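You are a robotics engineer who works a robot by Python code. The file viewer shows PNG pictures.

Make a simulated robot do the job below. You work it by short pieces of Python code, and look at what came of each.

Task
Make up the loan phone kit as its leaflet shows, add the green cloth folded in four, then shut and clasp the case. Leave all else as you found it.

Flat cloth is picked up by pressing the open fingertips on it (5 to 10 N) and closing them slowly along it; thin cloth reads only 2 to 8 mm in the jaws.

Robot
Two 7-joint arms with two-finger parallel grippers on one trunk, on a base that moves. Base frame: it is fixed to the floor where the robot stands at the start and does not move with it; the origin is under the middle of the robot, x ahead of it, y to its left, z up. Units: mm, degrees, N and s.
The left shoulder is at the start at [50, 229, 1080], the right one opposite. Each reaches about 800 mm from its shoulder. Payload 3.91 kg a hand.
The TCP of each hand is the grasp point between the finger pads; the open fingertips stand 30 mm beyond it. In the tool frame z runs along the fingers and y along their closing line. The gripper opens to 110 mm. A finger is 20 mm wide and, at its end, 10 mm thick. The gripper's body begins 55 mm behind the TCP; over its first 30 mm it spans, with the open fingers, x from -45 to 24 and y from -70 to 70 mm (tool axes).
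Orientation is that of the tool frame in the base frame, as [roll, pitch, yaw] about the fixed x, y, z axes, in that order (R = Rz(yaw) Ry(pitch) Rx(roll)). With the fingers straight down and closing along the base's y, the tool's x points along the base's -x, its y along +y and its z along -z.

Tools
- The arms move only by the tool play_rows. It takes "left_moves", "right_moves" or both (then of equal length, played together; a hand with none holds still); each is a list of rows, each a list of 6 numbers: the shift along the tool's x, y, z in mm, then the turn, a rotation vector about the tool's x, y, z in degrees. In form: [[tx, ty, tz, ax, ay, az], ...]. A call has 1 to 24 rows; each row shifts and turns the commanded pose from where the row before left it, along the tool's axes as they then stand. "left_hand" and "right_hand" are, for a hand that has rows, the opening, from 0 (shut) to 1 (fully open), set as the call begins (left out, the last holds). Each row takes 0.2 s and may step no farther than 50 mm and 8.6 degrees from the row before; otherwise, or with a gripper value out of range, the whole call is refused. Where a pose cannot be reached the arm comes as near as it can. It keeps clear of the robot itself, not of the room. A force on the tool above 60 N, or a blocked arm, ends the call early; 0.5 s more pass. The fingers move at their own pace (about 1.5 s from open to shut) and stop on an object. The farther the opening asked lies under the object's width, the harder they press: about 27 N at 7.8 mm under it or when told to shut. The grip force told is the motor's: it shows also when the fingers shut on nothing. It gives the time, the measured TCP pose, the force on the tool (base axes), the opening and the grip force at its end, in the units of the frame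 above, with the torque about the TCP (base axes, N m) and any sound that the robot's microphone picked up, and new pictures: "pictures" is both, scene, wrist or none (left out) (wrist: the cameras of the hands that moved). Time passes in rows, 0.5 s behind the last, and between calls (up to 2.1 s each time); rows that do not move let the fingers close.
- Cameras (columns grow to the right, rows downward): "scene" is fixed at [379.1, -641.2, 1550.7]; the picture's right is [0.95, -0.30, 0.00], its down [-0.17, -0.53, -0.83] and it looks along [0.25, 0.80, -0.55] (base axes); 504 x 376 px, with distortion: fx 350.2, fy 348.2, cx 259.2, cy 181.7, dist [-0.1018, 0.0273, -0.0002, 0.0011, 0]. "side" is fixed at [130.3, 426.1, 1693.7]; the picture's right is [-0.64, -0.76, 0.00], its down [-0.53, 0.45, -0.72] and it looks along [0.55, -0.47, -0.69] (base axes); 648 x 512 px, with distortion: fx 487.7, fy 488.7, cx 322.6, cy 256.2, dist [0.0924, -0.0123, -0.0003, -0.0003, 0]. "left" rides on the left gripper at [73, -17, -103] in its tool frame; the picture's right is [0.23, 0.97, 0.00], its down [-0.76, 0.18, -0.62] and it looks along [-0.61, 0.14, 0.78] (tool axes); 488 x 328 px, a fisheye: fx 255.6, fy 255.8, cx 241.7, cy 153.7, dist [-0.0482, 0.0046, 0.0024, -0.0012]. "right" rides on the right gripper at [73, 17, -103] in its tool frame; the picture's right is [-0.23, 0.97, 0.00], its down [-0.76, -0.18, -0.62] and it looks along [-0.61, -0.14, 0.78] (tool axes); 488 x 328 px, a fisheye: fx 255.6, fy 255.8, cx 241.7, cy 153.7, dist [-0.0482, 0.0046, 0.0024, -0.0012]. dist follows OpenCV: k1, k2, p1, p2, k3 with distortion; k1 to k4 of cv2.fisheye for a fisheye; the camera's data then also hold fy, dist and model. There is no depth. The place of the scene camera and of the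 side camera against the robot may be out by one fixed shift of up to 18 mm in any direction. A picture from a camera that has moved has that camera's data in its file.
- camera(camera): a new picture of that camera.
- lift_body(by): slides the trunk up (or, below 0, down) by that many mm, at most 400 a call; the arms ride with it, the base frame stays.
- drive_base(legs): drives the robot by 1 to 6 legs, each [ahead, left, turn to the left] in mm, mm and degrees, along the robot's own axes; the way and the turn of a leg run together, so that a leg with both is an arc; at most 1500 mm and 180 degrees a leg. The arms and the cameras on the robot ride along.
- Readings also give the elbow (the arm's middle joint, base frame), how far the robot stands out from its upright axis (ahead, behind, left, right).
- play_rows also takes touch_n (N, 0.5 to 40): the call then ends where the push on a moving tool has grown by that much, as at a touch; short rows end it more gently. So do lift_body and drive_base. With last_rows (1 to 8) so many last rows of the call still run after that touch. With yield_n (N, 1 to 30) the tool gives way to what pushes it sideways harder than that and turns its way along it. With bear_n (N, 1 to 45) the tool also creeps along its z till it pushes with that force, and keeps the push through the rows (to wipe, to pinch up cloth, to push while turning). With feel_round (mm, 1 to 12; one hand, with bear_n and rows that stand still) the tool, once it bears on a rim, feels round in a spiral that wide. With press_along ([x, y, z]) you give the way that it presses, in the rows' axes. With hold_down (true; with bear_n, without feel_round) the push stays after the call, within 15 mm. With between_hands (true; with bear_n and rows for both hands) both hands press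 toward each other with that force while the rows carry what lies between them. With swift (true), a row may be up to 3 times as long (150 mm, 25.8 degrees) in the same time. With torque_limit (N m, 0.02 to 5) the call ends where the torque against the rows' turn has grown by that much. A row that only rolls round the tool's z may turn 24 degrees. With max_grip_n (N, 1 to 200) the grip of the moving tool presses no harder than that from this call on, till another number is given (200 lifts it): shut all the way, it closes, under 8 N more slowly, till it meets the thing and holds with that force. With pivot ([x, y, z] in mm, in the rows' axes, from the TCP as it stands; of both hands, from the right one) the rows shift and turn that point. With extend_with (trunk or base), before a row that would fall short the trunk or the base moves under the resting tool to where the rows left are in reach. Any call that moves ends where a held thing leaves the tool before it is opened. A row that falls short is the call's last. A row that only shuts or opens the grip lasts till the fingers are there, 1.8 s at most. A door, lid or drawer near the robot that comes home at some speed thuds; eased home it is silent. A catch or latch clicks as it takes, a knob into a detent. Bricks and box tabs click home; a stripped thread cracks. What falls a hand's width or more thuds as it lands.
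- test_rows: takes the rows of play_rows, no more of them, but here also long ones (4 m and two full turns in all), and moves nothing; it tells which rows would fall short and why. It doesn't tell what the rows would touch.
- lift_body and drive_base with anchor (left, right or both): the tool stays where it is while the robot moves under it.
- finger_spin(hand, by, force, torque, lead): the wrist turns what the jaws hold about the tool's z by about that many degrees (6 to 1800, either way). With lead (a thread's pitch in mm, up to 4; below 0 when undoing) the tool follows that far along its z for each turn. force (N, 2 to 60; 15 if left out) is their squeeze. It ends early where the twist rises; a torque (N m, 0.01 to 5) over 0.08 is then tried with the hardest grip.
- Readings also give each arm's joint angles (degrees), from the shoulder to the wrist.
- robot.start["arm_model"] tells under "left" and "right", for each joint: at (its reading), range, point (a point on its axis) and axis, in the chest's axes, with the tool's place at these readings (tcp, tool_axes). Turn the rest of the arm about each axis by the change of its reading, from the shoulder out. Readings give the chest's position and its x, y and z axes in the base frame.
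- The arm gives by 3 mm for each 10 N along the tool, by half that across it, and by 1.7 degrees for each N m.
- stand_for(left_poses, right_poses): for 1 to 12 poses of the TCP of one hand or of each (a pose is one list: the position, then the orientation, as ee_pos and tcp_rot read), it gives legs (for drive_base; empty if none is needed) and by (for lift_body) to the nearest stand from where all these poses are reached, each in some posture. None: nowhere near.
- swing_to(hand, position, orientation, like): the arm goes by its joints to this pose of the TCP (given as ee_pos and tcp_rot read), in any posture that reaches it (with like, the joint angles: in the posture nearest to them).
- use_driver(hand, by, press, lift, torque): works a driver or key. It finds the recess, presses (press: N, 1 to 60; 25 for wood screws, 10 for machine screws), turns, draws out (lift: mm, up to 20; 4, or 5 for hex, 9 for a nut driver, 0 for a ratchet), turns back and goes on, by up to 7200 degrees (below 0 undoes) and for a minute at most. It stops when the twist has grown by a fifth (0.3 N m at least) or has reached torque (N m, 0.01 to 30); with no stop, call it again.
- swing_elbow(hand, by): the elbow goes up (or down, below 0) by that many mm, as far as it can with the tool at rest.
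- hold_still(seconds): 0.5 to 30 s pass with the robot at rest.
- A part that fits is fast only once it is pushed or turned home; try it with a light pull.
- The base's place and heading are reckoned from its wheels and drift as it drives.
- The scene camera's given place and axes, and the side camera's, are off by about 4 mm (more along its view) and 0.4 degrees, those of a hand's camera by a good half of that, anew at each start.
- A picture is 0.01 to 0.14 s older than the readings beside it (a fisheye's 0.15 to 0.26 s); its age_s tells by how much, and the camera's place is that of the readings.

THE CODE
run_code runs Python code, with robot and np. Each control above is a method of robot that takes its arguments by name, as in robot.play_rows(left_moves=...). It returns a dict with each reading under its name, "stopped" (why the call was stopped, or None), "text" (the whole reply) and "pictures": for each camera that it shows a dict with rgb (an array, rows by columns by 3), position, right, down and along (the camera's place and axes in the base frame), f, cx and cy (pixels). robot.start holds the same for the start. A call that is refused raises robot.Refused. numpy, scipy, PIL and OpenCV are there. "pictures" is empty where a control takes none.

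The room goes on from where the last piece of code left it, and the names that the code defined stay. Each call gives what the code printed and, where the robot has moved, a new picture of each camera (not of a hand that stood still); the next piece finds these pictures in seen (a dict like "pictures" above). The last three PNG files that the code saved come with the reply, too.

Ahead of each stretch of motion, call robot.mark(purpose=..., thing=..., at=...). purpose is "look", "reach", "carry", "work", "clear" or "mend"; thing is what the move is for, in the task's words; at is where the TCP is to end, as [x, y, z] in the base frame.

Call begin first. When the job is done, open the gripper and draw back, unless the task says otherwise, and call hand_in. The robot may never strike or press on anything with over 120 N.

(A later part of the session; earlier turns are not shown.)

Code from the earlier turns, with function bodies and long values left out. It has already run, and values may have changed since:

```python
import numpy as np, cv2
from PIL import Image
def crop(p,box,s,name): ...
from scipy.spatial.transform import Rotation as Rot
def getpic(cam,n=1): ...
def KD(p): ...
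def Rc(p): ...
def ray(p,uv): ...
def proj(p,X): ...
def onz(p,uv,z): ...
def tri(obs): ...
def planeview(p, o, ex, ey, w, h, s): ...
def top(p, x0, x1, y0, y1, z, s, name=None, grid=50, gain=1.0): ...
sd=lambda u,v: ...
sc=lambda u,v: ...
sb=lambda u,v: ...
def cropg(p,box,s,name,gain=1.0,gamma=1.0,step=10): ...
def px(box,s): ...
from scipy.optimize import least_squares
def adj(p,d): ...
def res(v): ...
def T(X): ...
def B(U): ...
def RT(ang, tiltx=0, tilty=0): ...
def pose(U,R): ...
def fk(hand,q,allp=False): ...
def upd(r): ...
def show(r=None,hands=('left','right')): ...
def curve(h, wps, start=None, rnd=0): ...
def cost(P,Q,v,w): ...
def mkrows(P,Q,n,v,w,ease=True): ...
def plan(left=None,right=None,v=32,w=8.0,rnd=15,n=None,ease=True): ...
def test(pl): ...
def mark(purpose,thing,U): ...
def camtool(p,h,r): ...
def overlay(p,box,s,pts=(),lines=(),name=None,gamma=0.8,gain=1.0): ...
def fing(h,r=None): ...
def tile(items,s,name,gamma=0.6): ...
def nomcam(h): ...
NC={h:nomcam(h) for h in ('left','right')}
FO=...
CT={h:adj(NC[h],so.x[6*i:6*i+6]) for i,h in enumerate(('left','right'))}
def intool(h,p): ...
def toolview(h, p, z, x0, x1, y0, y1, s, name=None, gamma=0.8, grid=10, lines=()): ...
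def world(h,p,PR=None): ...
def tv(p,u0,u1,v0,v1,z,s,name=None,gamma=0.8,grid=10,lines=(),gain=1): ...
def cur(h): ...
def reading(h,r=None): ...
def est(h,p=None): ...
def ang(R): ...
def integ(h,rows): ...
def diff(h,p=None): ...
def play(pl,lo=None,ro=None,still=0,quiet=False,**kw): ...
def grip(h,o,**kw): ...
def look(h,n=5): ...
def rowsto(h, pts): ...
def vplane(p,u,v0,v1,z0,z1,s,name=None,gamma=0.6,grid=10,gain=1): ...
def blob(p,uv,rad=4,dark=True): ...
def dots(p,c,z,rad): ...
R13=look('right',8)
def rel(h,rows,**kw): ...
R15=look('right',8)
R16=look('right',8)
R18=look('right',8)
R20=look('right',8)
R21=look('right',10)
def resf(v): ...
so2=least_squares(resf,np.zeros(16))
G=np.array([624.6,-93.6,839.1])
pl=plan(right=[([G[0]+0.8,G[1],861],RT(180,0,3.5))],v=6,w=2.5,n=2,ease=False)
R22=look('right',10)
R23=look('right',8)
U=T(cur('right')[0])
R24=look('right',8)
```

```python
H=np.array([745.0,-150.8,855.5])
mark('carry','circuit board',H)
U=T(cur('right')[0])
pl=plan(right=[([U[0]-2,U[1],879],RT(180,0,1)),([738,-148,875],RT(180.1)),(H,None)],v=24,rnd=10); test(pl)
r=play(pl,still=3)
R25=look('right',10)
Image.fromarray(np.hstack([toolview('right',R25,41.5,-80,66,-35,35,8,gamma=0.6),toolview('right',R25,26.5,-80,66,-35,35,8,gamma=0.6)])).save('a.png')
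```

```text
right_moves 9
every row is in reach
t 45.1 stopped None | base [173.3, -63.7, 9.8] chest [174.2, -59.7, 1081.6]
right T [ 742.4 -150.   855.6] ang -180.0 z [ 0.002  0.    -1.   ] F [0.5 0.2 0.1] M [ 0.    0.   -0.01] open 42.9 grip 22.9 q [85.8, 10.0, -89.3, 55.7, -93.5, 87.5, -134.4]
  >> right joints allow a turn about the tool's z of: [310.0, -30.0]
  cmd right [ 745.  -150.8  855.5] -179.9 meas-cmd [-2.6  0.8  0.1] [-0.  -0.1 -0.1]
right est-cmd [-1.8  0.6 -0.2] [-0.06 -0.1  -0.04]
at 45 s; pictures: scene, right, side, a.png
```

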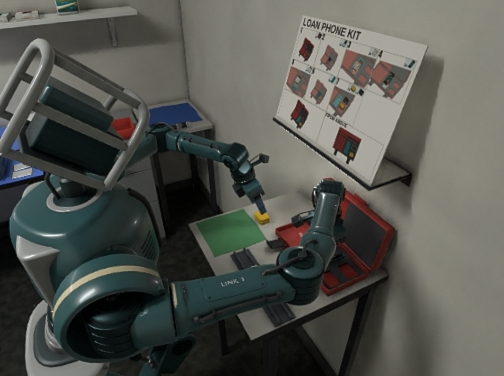

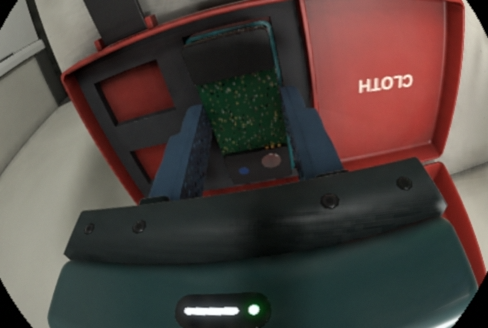

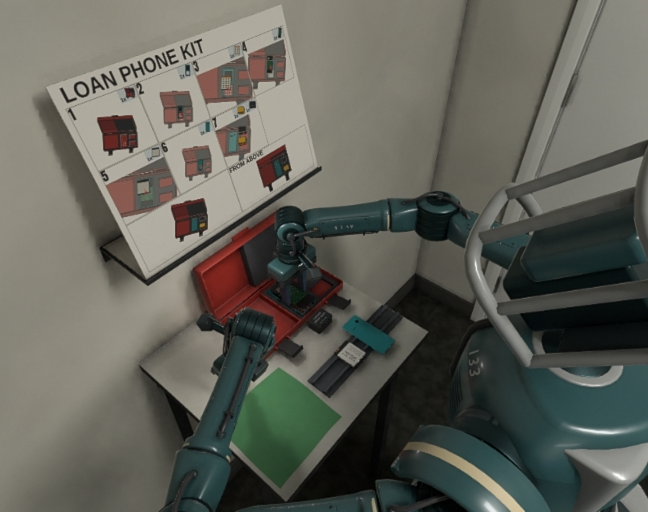

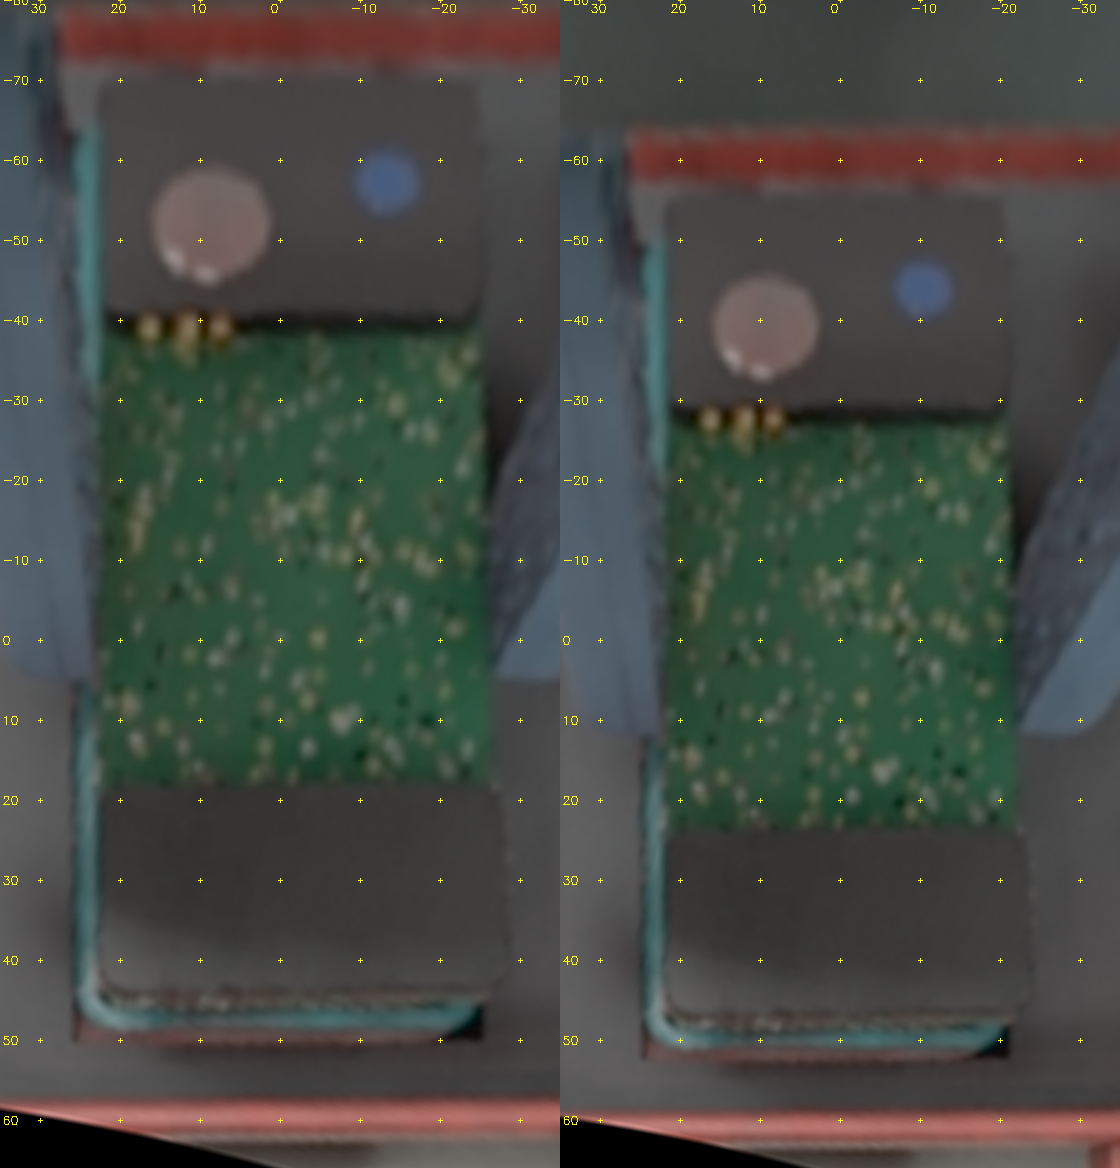

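```python
from scipy.ndimage import map_coordinates, gaussian_filter
def samp(h,p,X,sig=0.7):
    key=('g',sig)
    if key not in p: p[key]=np.dstack([gaussian_filter(np.asarray(p['rgb'],np.float32)[...,c],sig) for c in range(3)])
    uv=proj(CT[h],X); return np.stack([map_coordinates(p[key][...,c],[uv[:,1],uv[:,0]],order=1,mode='nearest') for c in range(3)],1)
def patch(x0,x1,y0,y1,z,st=0.5):
    x,y=np.meshgrid(np.arange(x0,x1,st),np.arange(y0,y1,st)); return np.c_[x.ravel(),y.ravel(),np.full(x.size,z)]
def register(h,pa,pb,patches,v0,fix_tilt=True):
    # points given in a's tool frame; in b's they lie at Rz(yaw) X + t
    def tr(X,v): return X@Rot.from_rotvec(np.radians([v[4],v[5],v[3]])).as_matrix().T+v[:3]
    v=np.r_[v0,np.zeros(6-len(v0))]
    for sig in (2.0,0.8):
        def nrm(a):
            a=np.log(a+6); a=a-a.mean(0); return (a/np.sqrt((a**2).mean())).ravel()
        A=[nrm(samp(h,pa,X,sig)) for X in patches]
        f=lambda v:np.r_[np.concatenate([(nrm(samp(h,pb,tr(X,v),sig))-a)/np.sqrt(len(a))*30 for X,a in zip(patches,A)]),v[4:]/0.15]
        s=least_squares(f,v,diff_step=None,x_scale=1.0,method='lm'); v=s.x
    print('reg',v.round(2),[round(float(np.sqrt(np.mean((nrm(samp(h,pb,tr(X,v),sig))-a)**2))),2) for X,a in zip(patches,A)])
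    return v
Image.fromarray(np.hstack([toolview('right',R15,34.5,-70,66,-125,135,3,gamma=0.6),toolview('right',R25,45.5,-70,66,-125,135,3,gamma=0.6)])).save('a.png')
PATS=[patch(-10,12,72,118,40.3),patch(-6,28,-104,-60,34.5),patch(20,42,38,52,23),patch(26,35,12,28,30.5),patch(34,44,-30,30,22.8)]
v=register('right',R15,R25,PATS,[17,0,11,0])
```

```text
reg [16.95 -0.   11.03  0.    0.    0.  ] [0.54, 0.21, 0.19, 1.19, 0.78]
at 45 s; pictures: a.png
```

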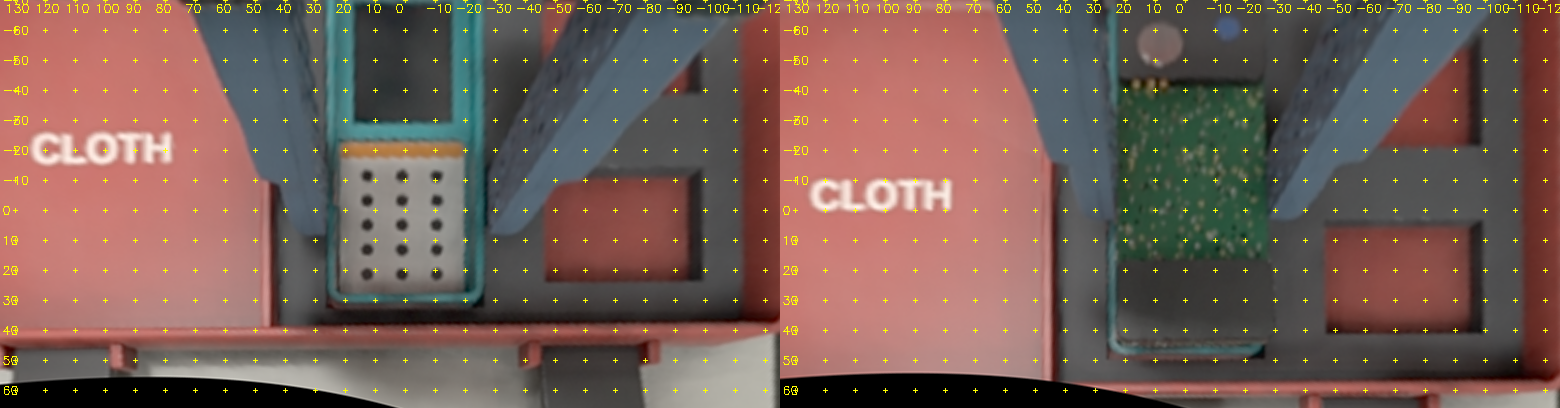

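```python
def register(h,pa,pb,patches,v0,tilt=0.1):
    def tr(X,v): return X@Rot.from_rotvec(np.radians([v[4],v[5],v[3]])).as_matrix().T+v[:3]
    v=np.r_[v0,np.zeros(6-len(v0))].astype(float)
    def nrm(a):
        a=np.log(a.astype(float)+6); a=a-a.mean(0); return (a/np.sqrt((a**2).mean())).ravel()
    for sig in (2.5,1.5,0.8):
        A=[nrm(samp(h,pa,X,sig)) for X in patches]
        f=lambda v:np.r_[np.concatenate([(nrm(samp(h,pb,tr(X,v),sig))-a)/np.sqrt(len(a))*30 for X,a in zip(patches,A)]),v[4:]/tilt]
        for it in range(10):
            r0=f(v); J=np.stack([(f(v+e*0.1)-f(v-e*0.1))/0.2 for e in np.eye(6)],1)
            d=np.linalg.solve(J.T@J+1e-3*np.eye(6),-J.T@r0); v=v+np.clip(d,-1.5,1.5)
            if np.abs(d).max()<0.005: break
    print('reg',v.round(2),[round(float(np.sqrt(np.mean((nrm(samp(h,pb,tr(X,v),sig))-a)**2))),2) for X,a in zip(patches,A)])
    return v
PATS=[patch(-34,-14,78,132,40.3),patch(-16,28,-104,-70,34.5),patch(8,28,-70,-40,34.5),patch(8,38,38,50,23),patch(36.5,44,-35,60,22.8)]
v=register('right',R15,R25,PATS,[17,0,11,0])
v=register('right',R15,R13,PATS,[-1,-0.8,12,0])
toolview('right',R15,30.5,-70,40,-32,32,12,'a.png',gamma=0.9,grid=5)
```

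```text
reg [17.01 -0.34 10.76  0.19 -0.07 -0.02] [0.08, 0.17, 0.25, 0.15, 0.56]
reg [-1.11 -1.01 11.53  0.03 -0.02 -0.03] [0.06, 0.13, 0.16, 0.11, 0.19]
at 45 s; pictures: a.png
```

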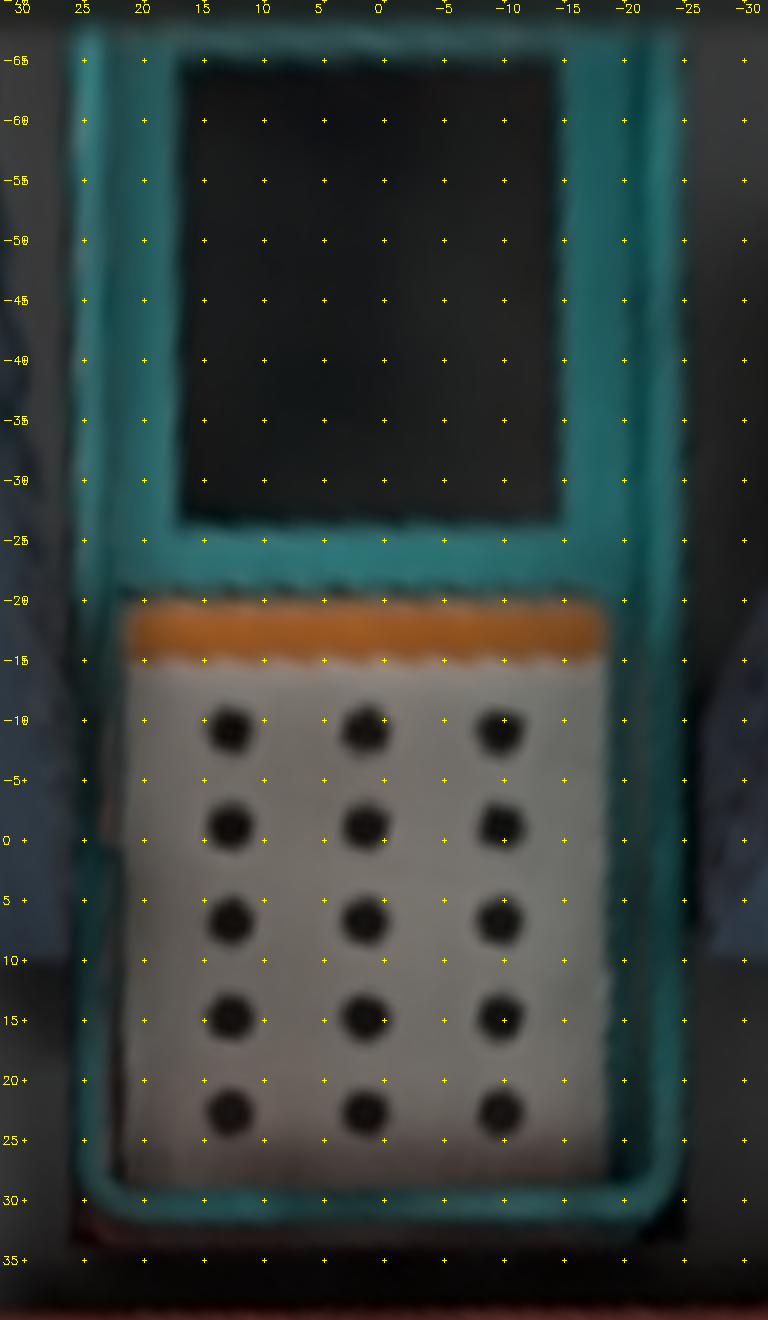

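```python
mark('carry','circuit board',T(cur('right')[0])+[2.2,0,-11])
r=rel('right',[[-2.2,0,3,0,0,0.27],[0,0,2.5],[0,0,1.7],[0,0,1.3],[0,0,1],[0,0,1],[0,0,0.7]],touch_n=2.5,still=3)
R26=look('right',10)
v=register('right',R15,R26,PATS,[19.2,-0.3,0,0])
Image.fromarray(np.hstack([toolview('right',R26,30.5,-72,62,-35,35,8,gamma=0.55),toolview('right',R26,26.5,-72,62,-35,35,8,gamma=0.55)])).save('a.png')
```

```text
t 47.3 stopped None | base [173.3, -63.7, 9.8] chest [174.2, -59.7, 1081.6]
right T [ 747.3 -150.   845.4] ang -180.0 z [ 0.002  0.    -1.   ] F [-0.1  0.7 -0.5] M [ 0.01 -0.01  0.01] open 42.9 grip 22.8 q [84.9, 9.2, -89.7, 53.7, -93.9, 86.5, -135.5]
  >> right joints allow a turn about the tool's z of: [310.0, -30.0]
  cmd right [ 747.2 -150.8  844.3] 179.83 meas-cmd [0.1 0.8 1.1] [-0.   -0.1   0.17]
right est-cmd [0.1 0.6 1. ] [ 0.01 -0.12  0.27]
reg [ 2.055e+01 -3.600e-01  2.100e-01  2.000e-01 -5.000e-02 -2.000e-02] [0.11, 0.17, 0.31, 0.14, 0.78]
at 47 s; pictures: scene, right, side, a.png
```

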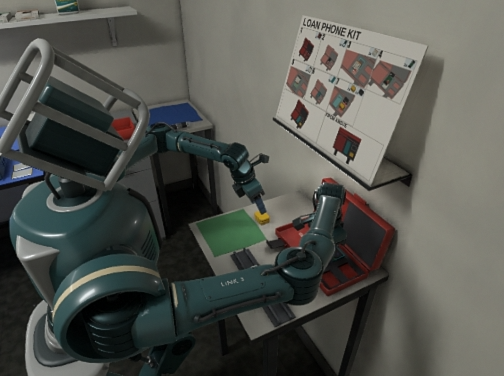

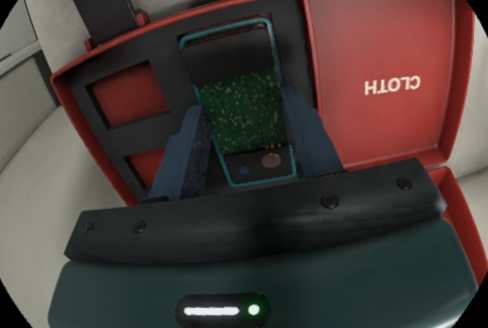

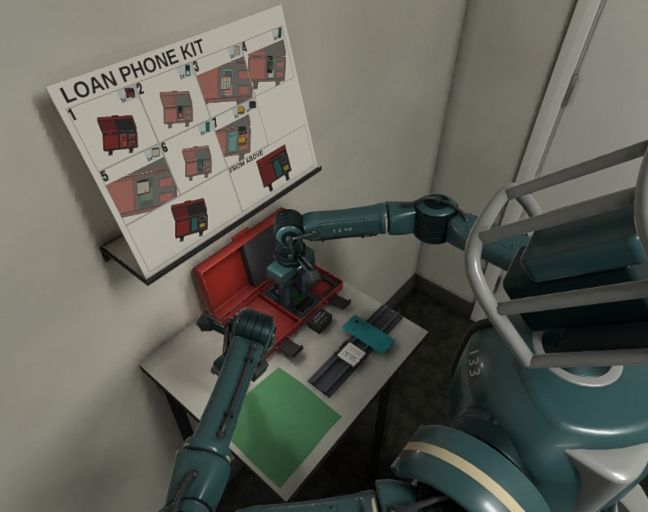

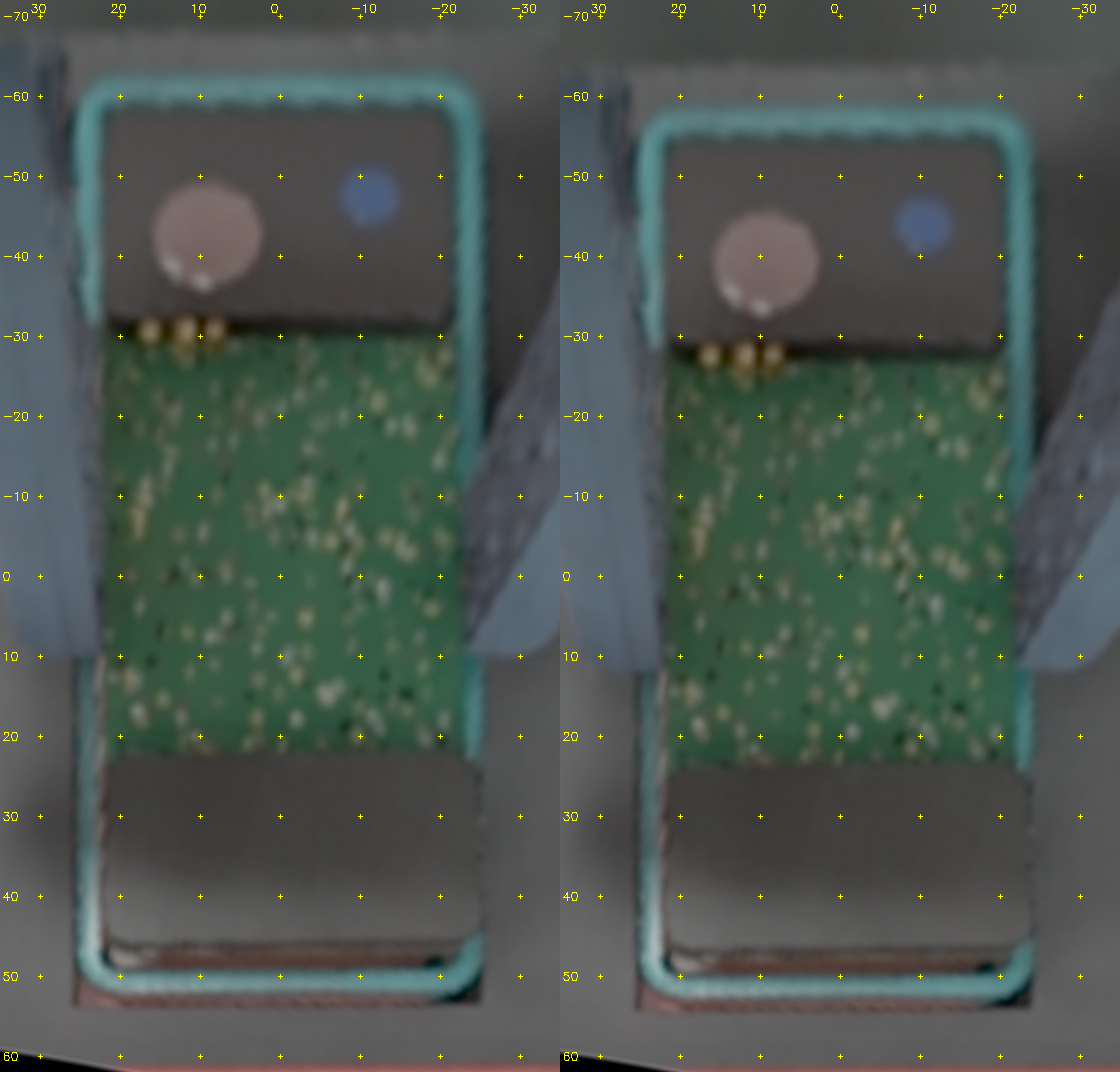

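```python
mark('clear','circuit board',T(cur('right')[0]))
r=grip('right',52,still=2)
R27=look('right',10)
Image.fromarray(np.hstack([toolview('right',R27,30.5,-72,62,-35,35,8,gamma=0.55),toolview('right',R27,34.5,-72,62,-35,35,8,gamma=0.55)])).save('a.png')
```

```text
t 48.3 stopped None | base [173.3, -63.7, 9.8] chest [174.2, -59.7, 1081.6]
right T [ 747.3 -150.   845.4] ang -180.0 z [ 0.002  0.    -1.   ] F [-0.2 -0.6 -1. ] M [ 0.01 -0.02 -0.01] open 52.1 grip 0.0 q [84.9, 9.2, -89.7, 53.7, -93.9, 86.5, -135.5]
  >> right joints allow a turn about the tool's z of: [310.0, -30.0]
  cmd right [ 747.2 -150.8  844.3] 179.83 meas-cmd [0.1 0.8 1.1] [-0.   -0.1   0.17]
right est-cmd [0.1 0.6 1. ] [ 0.01 -0.12  0.27]
at 48 s; pictures: scene, right, side, a.png
```

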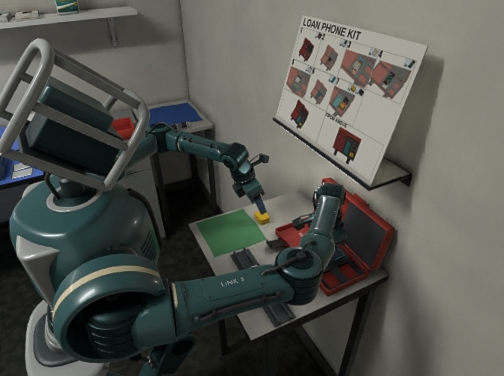

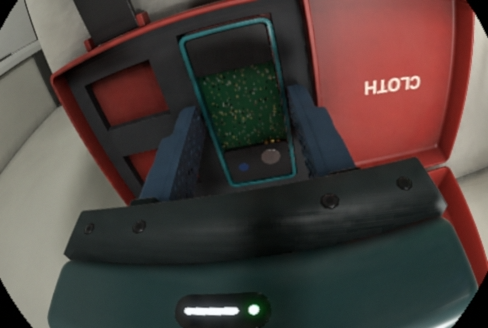

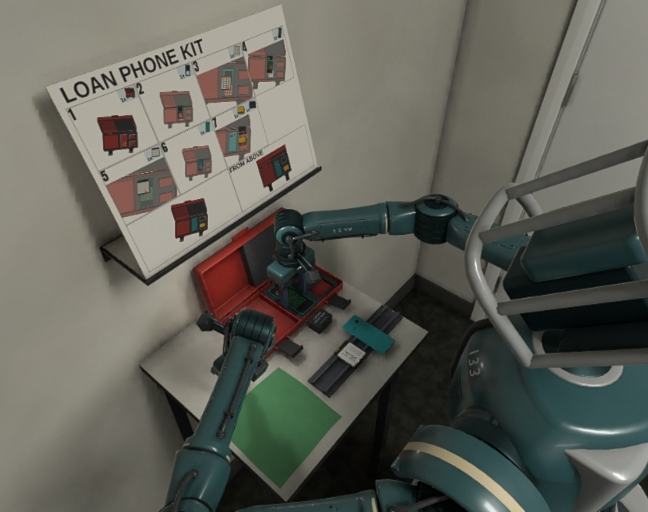

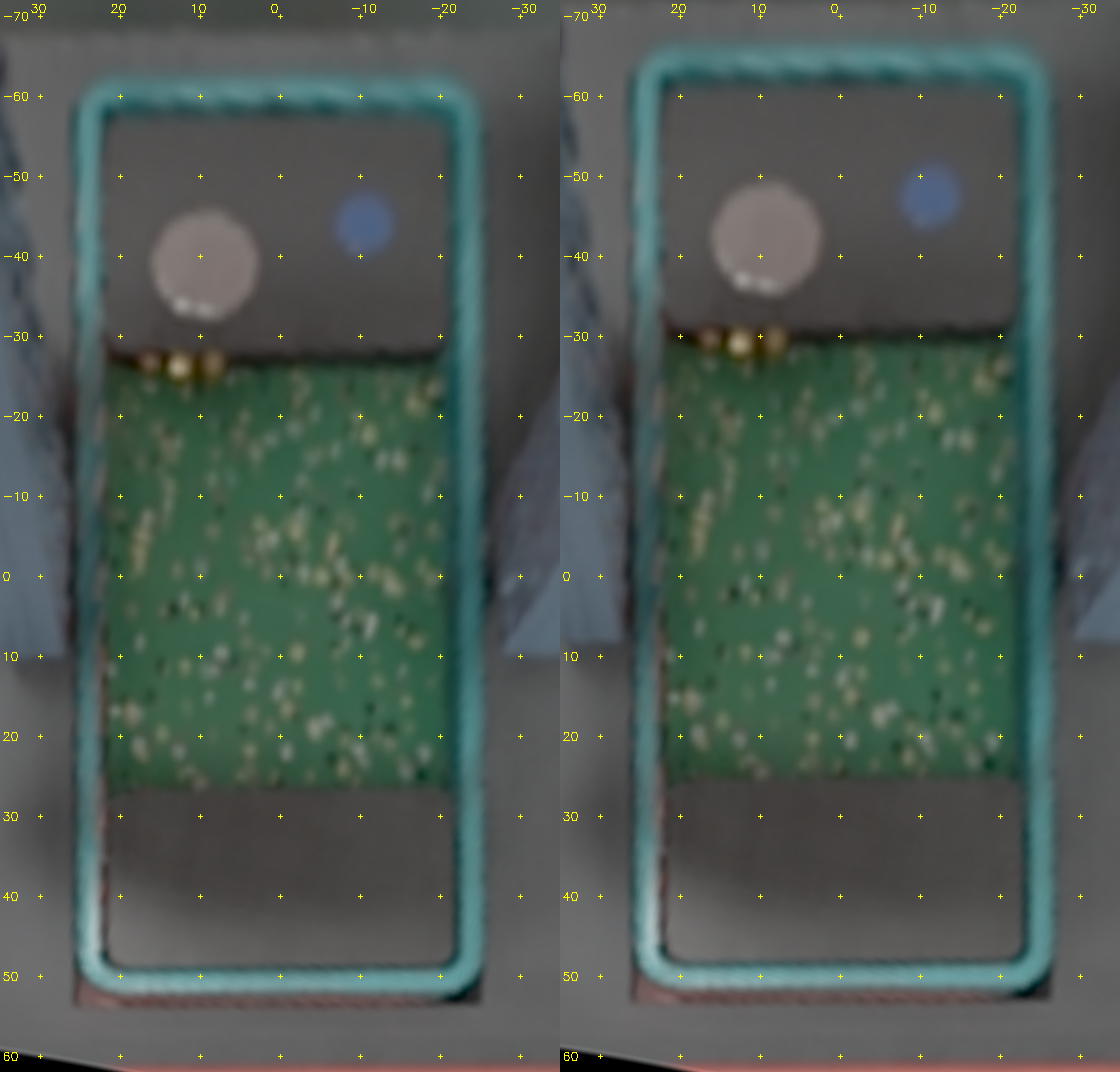

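```python
def planefit(h,pa,pb,X,v0): return register(h,pa,pb,[X],v0,tilt=50)
X=patch(-24,21,-18,18,26.5,0.4); X[:,2]=26.5-np.tan(np.radians(4.3))*X[:,0]
v=planefit('right',R26,R27,X,[2,0,8,0,0,-4])
Xb=X@Rot.from_rotvec(np.radians([v[4],v[5],v[3]])).as_matrix().T+v[:3]
print(np.linalg.lstsq(np.c_[Xb[:,:2],np.ones(len(Xb))],Xb[:,2],rcond=None)[0])
X2=patch(-60,-14,-18,18,30.0,0.4)
v=planefit('right',R18,R27,X2,[36,0,4,0,0,0])
Xb=X2@Rot.from_rotvec(np.radians([v[4],v[5],v[3]])).as_matrix().T+v[:3]
print(np.linalg.lstsq(np.c_[Xb[:,:2],np.ones(len(Xb))],Xb[:,2],rcond=None)[0])
```

```text
reg [ 3.05  0.32  7.2  -0.01  0.45 -5.2 ] [0.39]
[1.56808269e-02 7.82989879e-03 3.35762835e+01]
reg [ 41.12 -14.05   3.18  -1.04 -15.27  -3.31] [0.92]
[ 0.05671961 -0.27387325 28.15420729]
at 48 s; pictures: none, as the robot has not moved
```

```python
U=T(cur('right')[0]); BOARDREF=U.copy()
H=np.array([540,-112.5,862])
pl=plan(right=[([U[0],U[1],872],None),([570,-116,876],RT(180)),(H,None)],v=32,rnd=12); test(pl)
mark('reach','battery',H)
r=play(pl,ro=55,still=3)
R28=look('right',8)
tv(R28,500,590,-160,-70,817,11,'a.png',gamma=0.7)
```

```text
right_moves 9
every row is in reach
t 50.8 stopped None | base [173.3, -63.7, 9.8] chest [174.1, -59.7, 1081.6]
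right T [ 539.8 -112.3  861.8] ang -180.0 z [ 0.003  0.    -1.   ] F [ 0.1 -0.1 -0.5] M [-0.   -0.01  0.  ] open 55.1 grip 0.1 q [85.0, 21.4, -90.2, 109.0, -95.2, 89.6, -92.5]
  >> right joints allow a turn about the tool's z of: [270.0, -80.0]
  cmd right [ 540.  -112.5  862. ] 180.0 meas-cmd [-0.2  0.2 -0.2] [-0.  -0.2  0. ]
right est-cmd [-0.9 -0.3  0.1] [ 0.02 -0.19  0.01]
at 51 s; pictures: scene, right, side, a.png
```

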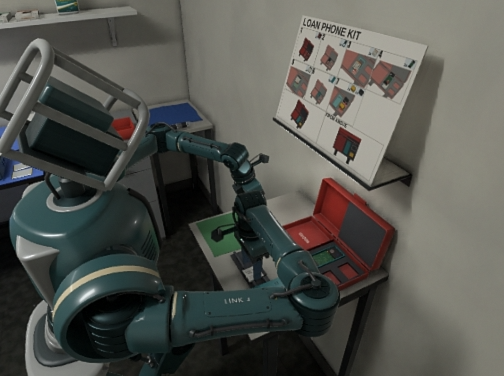

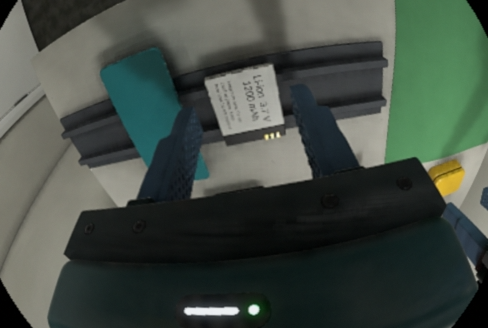

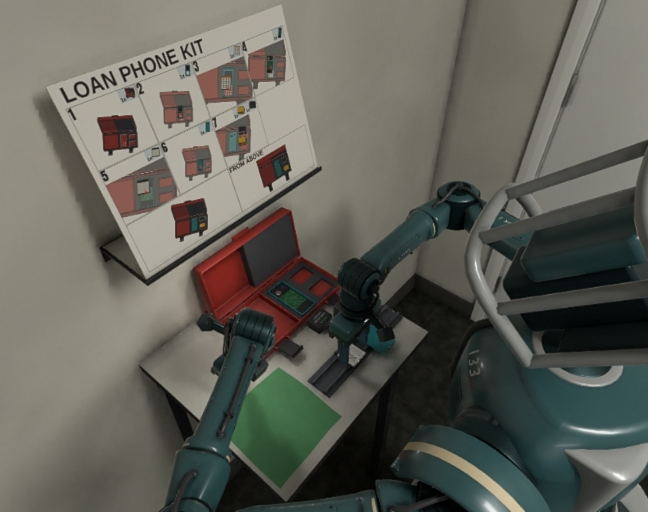

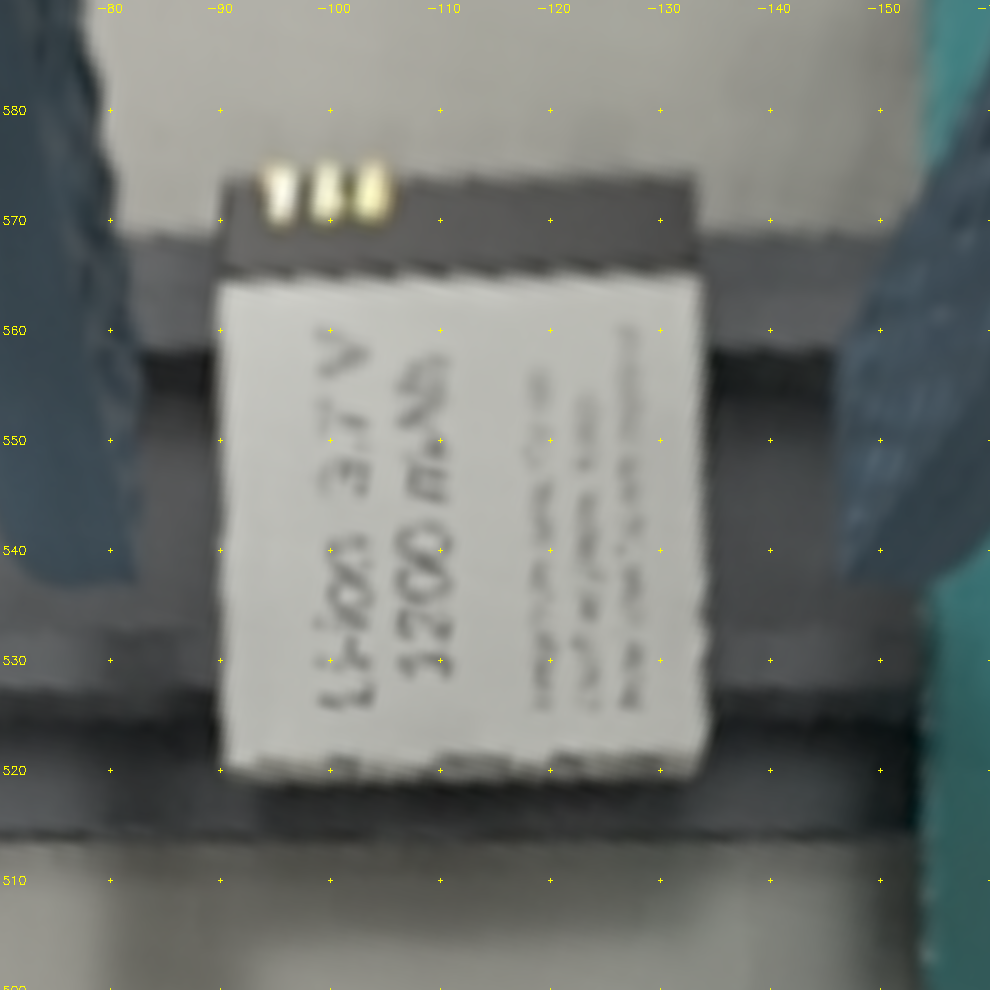

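```python
G=np.array([547.5,-112.0,843.6])
mark('reach','battery',G)
r=play(plan(right=[([G[0],G[1],853],RT(180.9)),(G,None)],v=10,rnd=5),still=2)
R29=look('right',6)
r=grip('right',0,max_grip_n=18,still=1)
R30=look('right',8)
Image.fromarray(np.hstack([toolview('right',R29,26.6,-40,40,-35,35,10,gamma=0.7),toolview('right',R30,26.6,-40,40,-35,35,10,gamma=0.7)])).save('a.png')
```

```text
t 51.9 stopped None | base [173.3, -63.7, 9.8] chest [174.1, -59.7, 1081.6]
right T [ 545.8 -111.7  843.6] ang -178.9 z [ 0.002  0.    -1.   ] F [ 0.  -0.9 -1.3] M [ 0.01  0.03 -0.01] open 55.1 grip 0.0 q [83.4, 21.0, -91.6, 106.7, -97.1, 88.0, -95.2]
  >> right joints allow a turn about the tool's z of: [270.0, -70.0]
  cmd right [ 547.5 -112.   843.6] -179.1 meas-cmd [-1.7  0.3  0. ] [ 0.  -0.1  0.2]
right est-cmd [-1.4  0.2  0.5] [-0.04 -0.12  0.2 ]
t 53.1 stopped None | base [173.3, -63.7, 9.8] chest [174.1, -59.7, 1081.6]
right T [ 545.7 -111.8  843.5] ang -178.8 z [ 0.002  0.    -1.   ] F [-0.9  0.7 -1.1] M [ 0.03  0.01 -0.01] open 42.9 grip 14.8 q [83.4, 21.0, -91.6, 106.8, -97.1, 88.0, -95.2]
  >> right joints allow a turn about the tool's z of: [270.0, -70.0]
  cmd right [ 547.5 -112.   843.6] -179.1 meas-cmd [-1.8  0.2 -0.1] [ 0.  -0.1  0.3]
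right est-cmd [-1.5  0.1  0.5] [-0.04 -0.12  0.26]
at 53 s; pictures: scene, right, side, a.png
```

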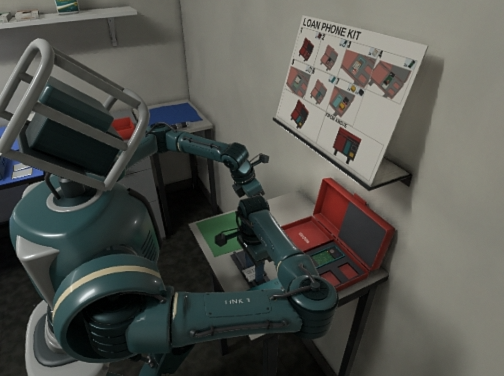

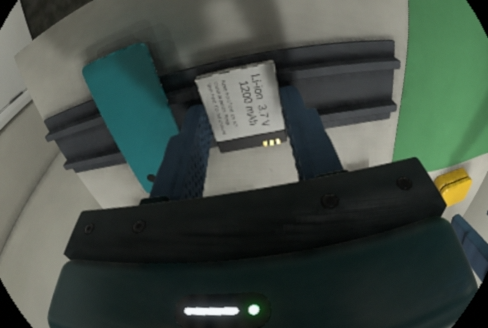

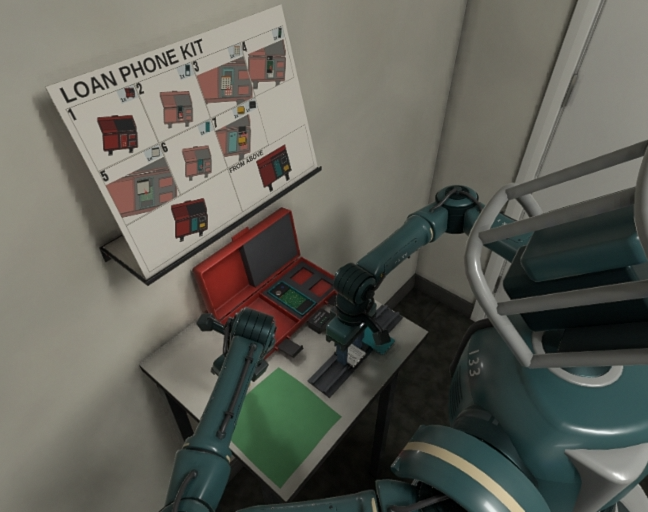

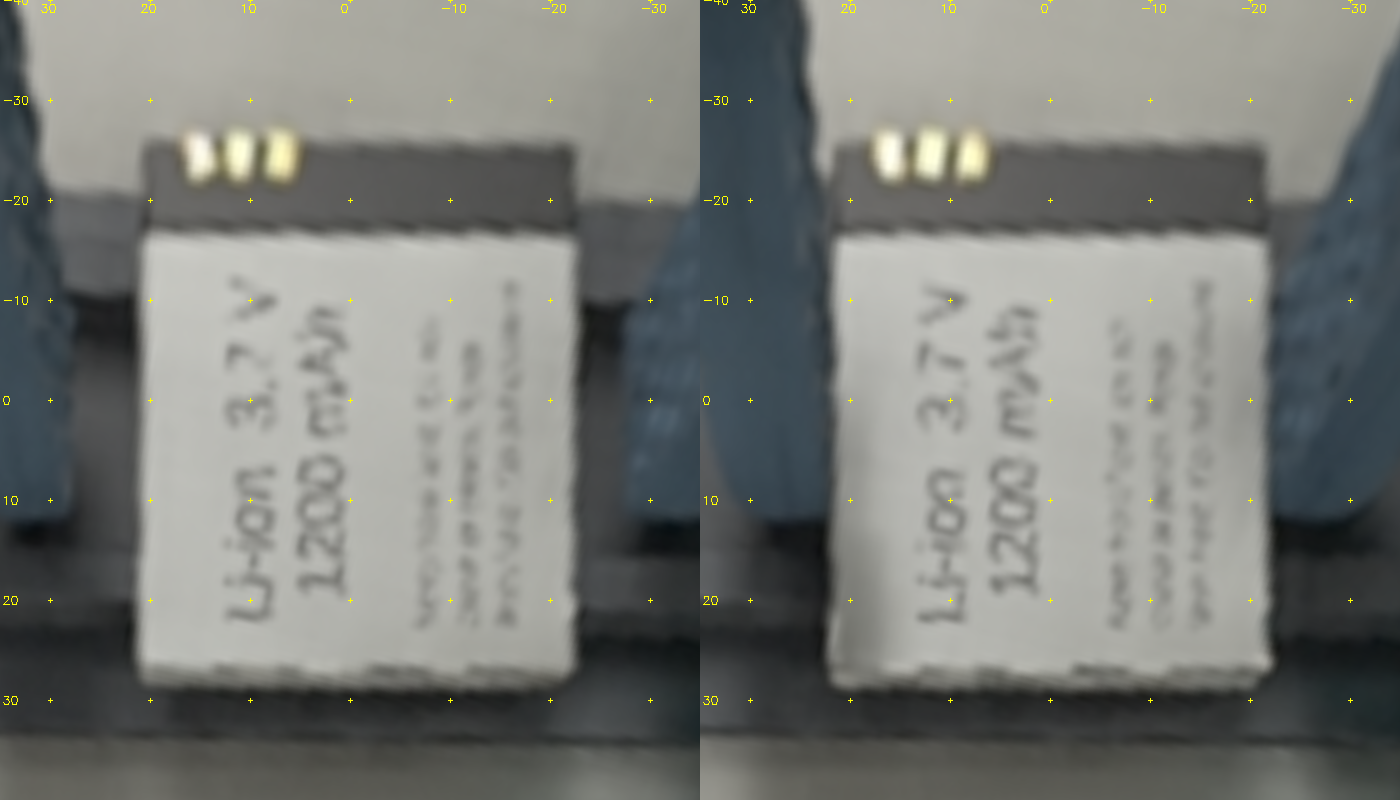

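```python
H=np.array([748.9,-150.7,853.5])
mark('carry','battery',H)
pl=plan(right=[([549,-112.5,876],None),([742,-149,873],RT(179.9)),(H,None)],v=30,rnd=11); test(pl)
r=play(pl,still=3)
R31=look('right',10)
PATS2=[patch(-13,7,78,132,40.5),patch(4,48,-104,-70,34.7),patch(26,48,-70,-40,34.7),patch(14,56,38,50,23.2),patch(46,56,-28,28,30.7),patch(-65,-40,-22,22,31)]
v31=register('right',R27,R31,PATS2[:5],[1.7,0,9,0])
Image.fromarray(np.hstack([toolview('right',R31,30.7+v31[2],-72,62,-35,35,8,gamma=0.55),toolview('right',R31,26.6,-72,62,-35,35,8,gamma=0.55)])).save('a.png')
```

```text
right_moves 10
every row is in reach
t 55.8 stopped None | base [173.3, -63.7, 9.8] chest [174.2, -59.7, 1081.6]
right T [ 748.2 -149.9  852.2] ang -179.8 z [ 0.004 -0.005 -1.   ] F [-0.4 -0.5 -0.4] M [-0.06  0.    0.  ] open 42.9 grip 15.8 q [85.4, 8.8, -89.2, 53.0, -94.0, 87.4, -135.9]
  >> right joints allow a turn about the tool's z of: [310.0, -30.0]
  cmd right [ 748.9 -150.7  853.5] 179.9 meas-cmd [-0.7  0.8 -1.3] [-0.3 -0.2  0.3]
right est-cmd [-0.6  0.6 -1.4] [-0.25 -0.2   0.27]
reg [ 1.92 -0.57  7.49  0.09 -0.15 -0.03] [0.06, 0.11, 0.23, 0.12, 0.17]
at 56 s; pictures: scene, right, side, a.png
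```

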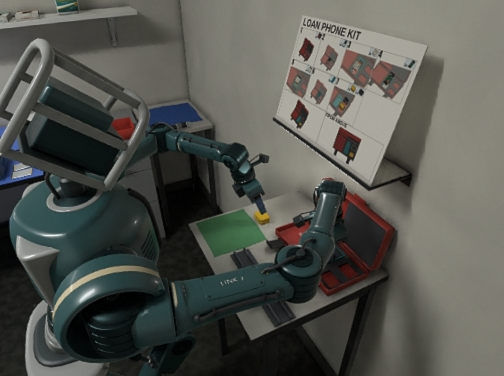

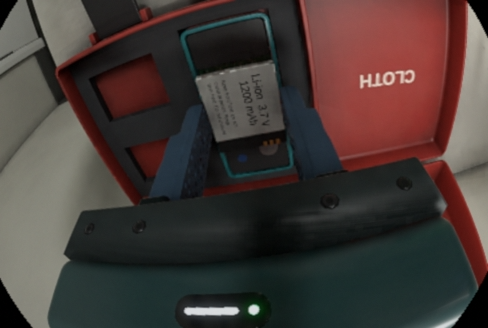

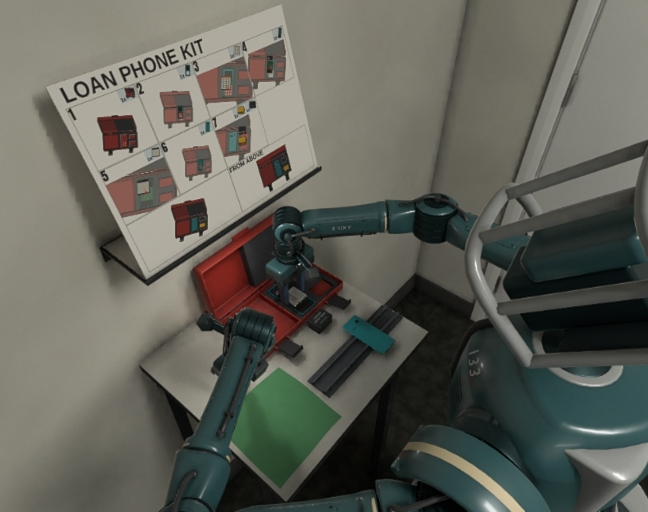

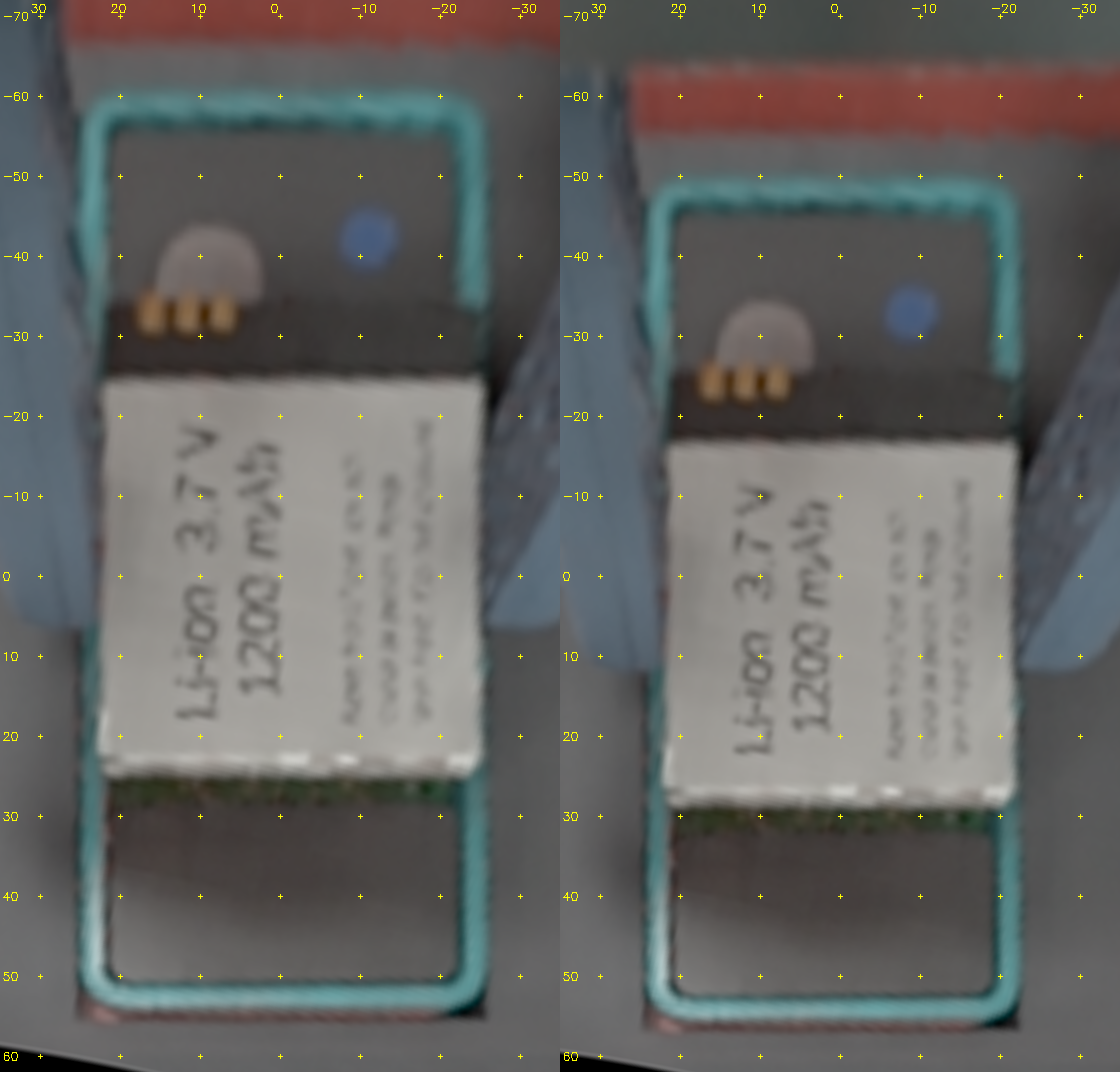

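```python
mark('carry','battery',T(cur('right')[0])+[0,-0.45,-8])
r=rel('right',[[0.1,-0.45,2.5],[0,0,2],[0,0,1.3],[0,0,1],[0,0,1],[0,0,0.7]],touch_n=2.5,still=3)
R32=look('right',10)
v32=register('right',R27,R32,PATS2[:5],[1.7,0,0,0])
Image.fromarray(np.hstack([toolview('right',R32,30.7+v32[2],-72,62,-35,35,8,gamma=0.55),toolview('right',R32,26.6,-72,62,-35,35,8,gamma=0.55)])).save('a.png')
```

```text
t 57.8 stopped None | base [173.3, -63.7, 9.8] chest [174.2, -59.7, 1081.6]
right T [ 748.2 -150.9  845.6] ang -179.8 z [ 0.004 -0.005 -1.   ] F [0.5 0.3 0.3] M [-0.01 -0.02  0.  ] open 42.9 grip 15.4 q [84.8, 8.9, -89.4, 53.1, -94.3, 86.8, -135.9]
  >> right joints allow a turn about the tool's z of: [310.0, -30.0]
  cmd right [ 748.8 -151.2  845. ] 179.9 meas-cmd [-0.6  0.3  0.6] [-0.3 -0.2  0.3]
right est-cmd [-0.7  0.4  0.6] [-0.24 -0.19  0.33]
reg [ 1.27  0.73  0.22  0.05 -0.16 -0.04] [0.05, 0.12, 0.21, 0.1, 0.15]
at 58 s; pictures: scene, right, side, a.png
```

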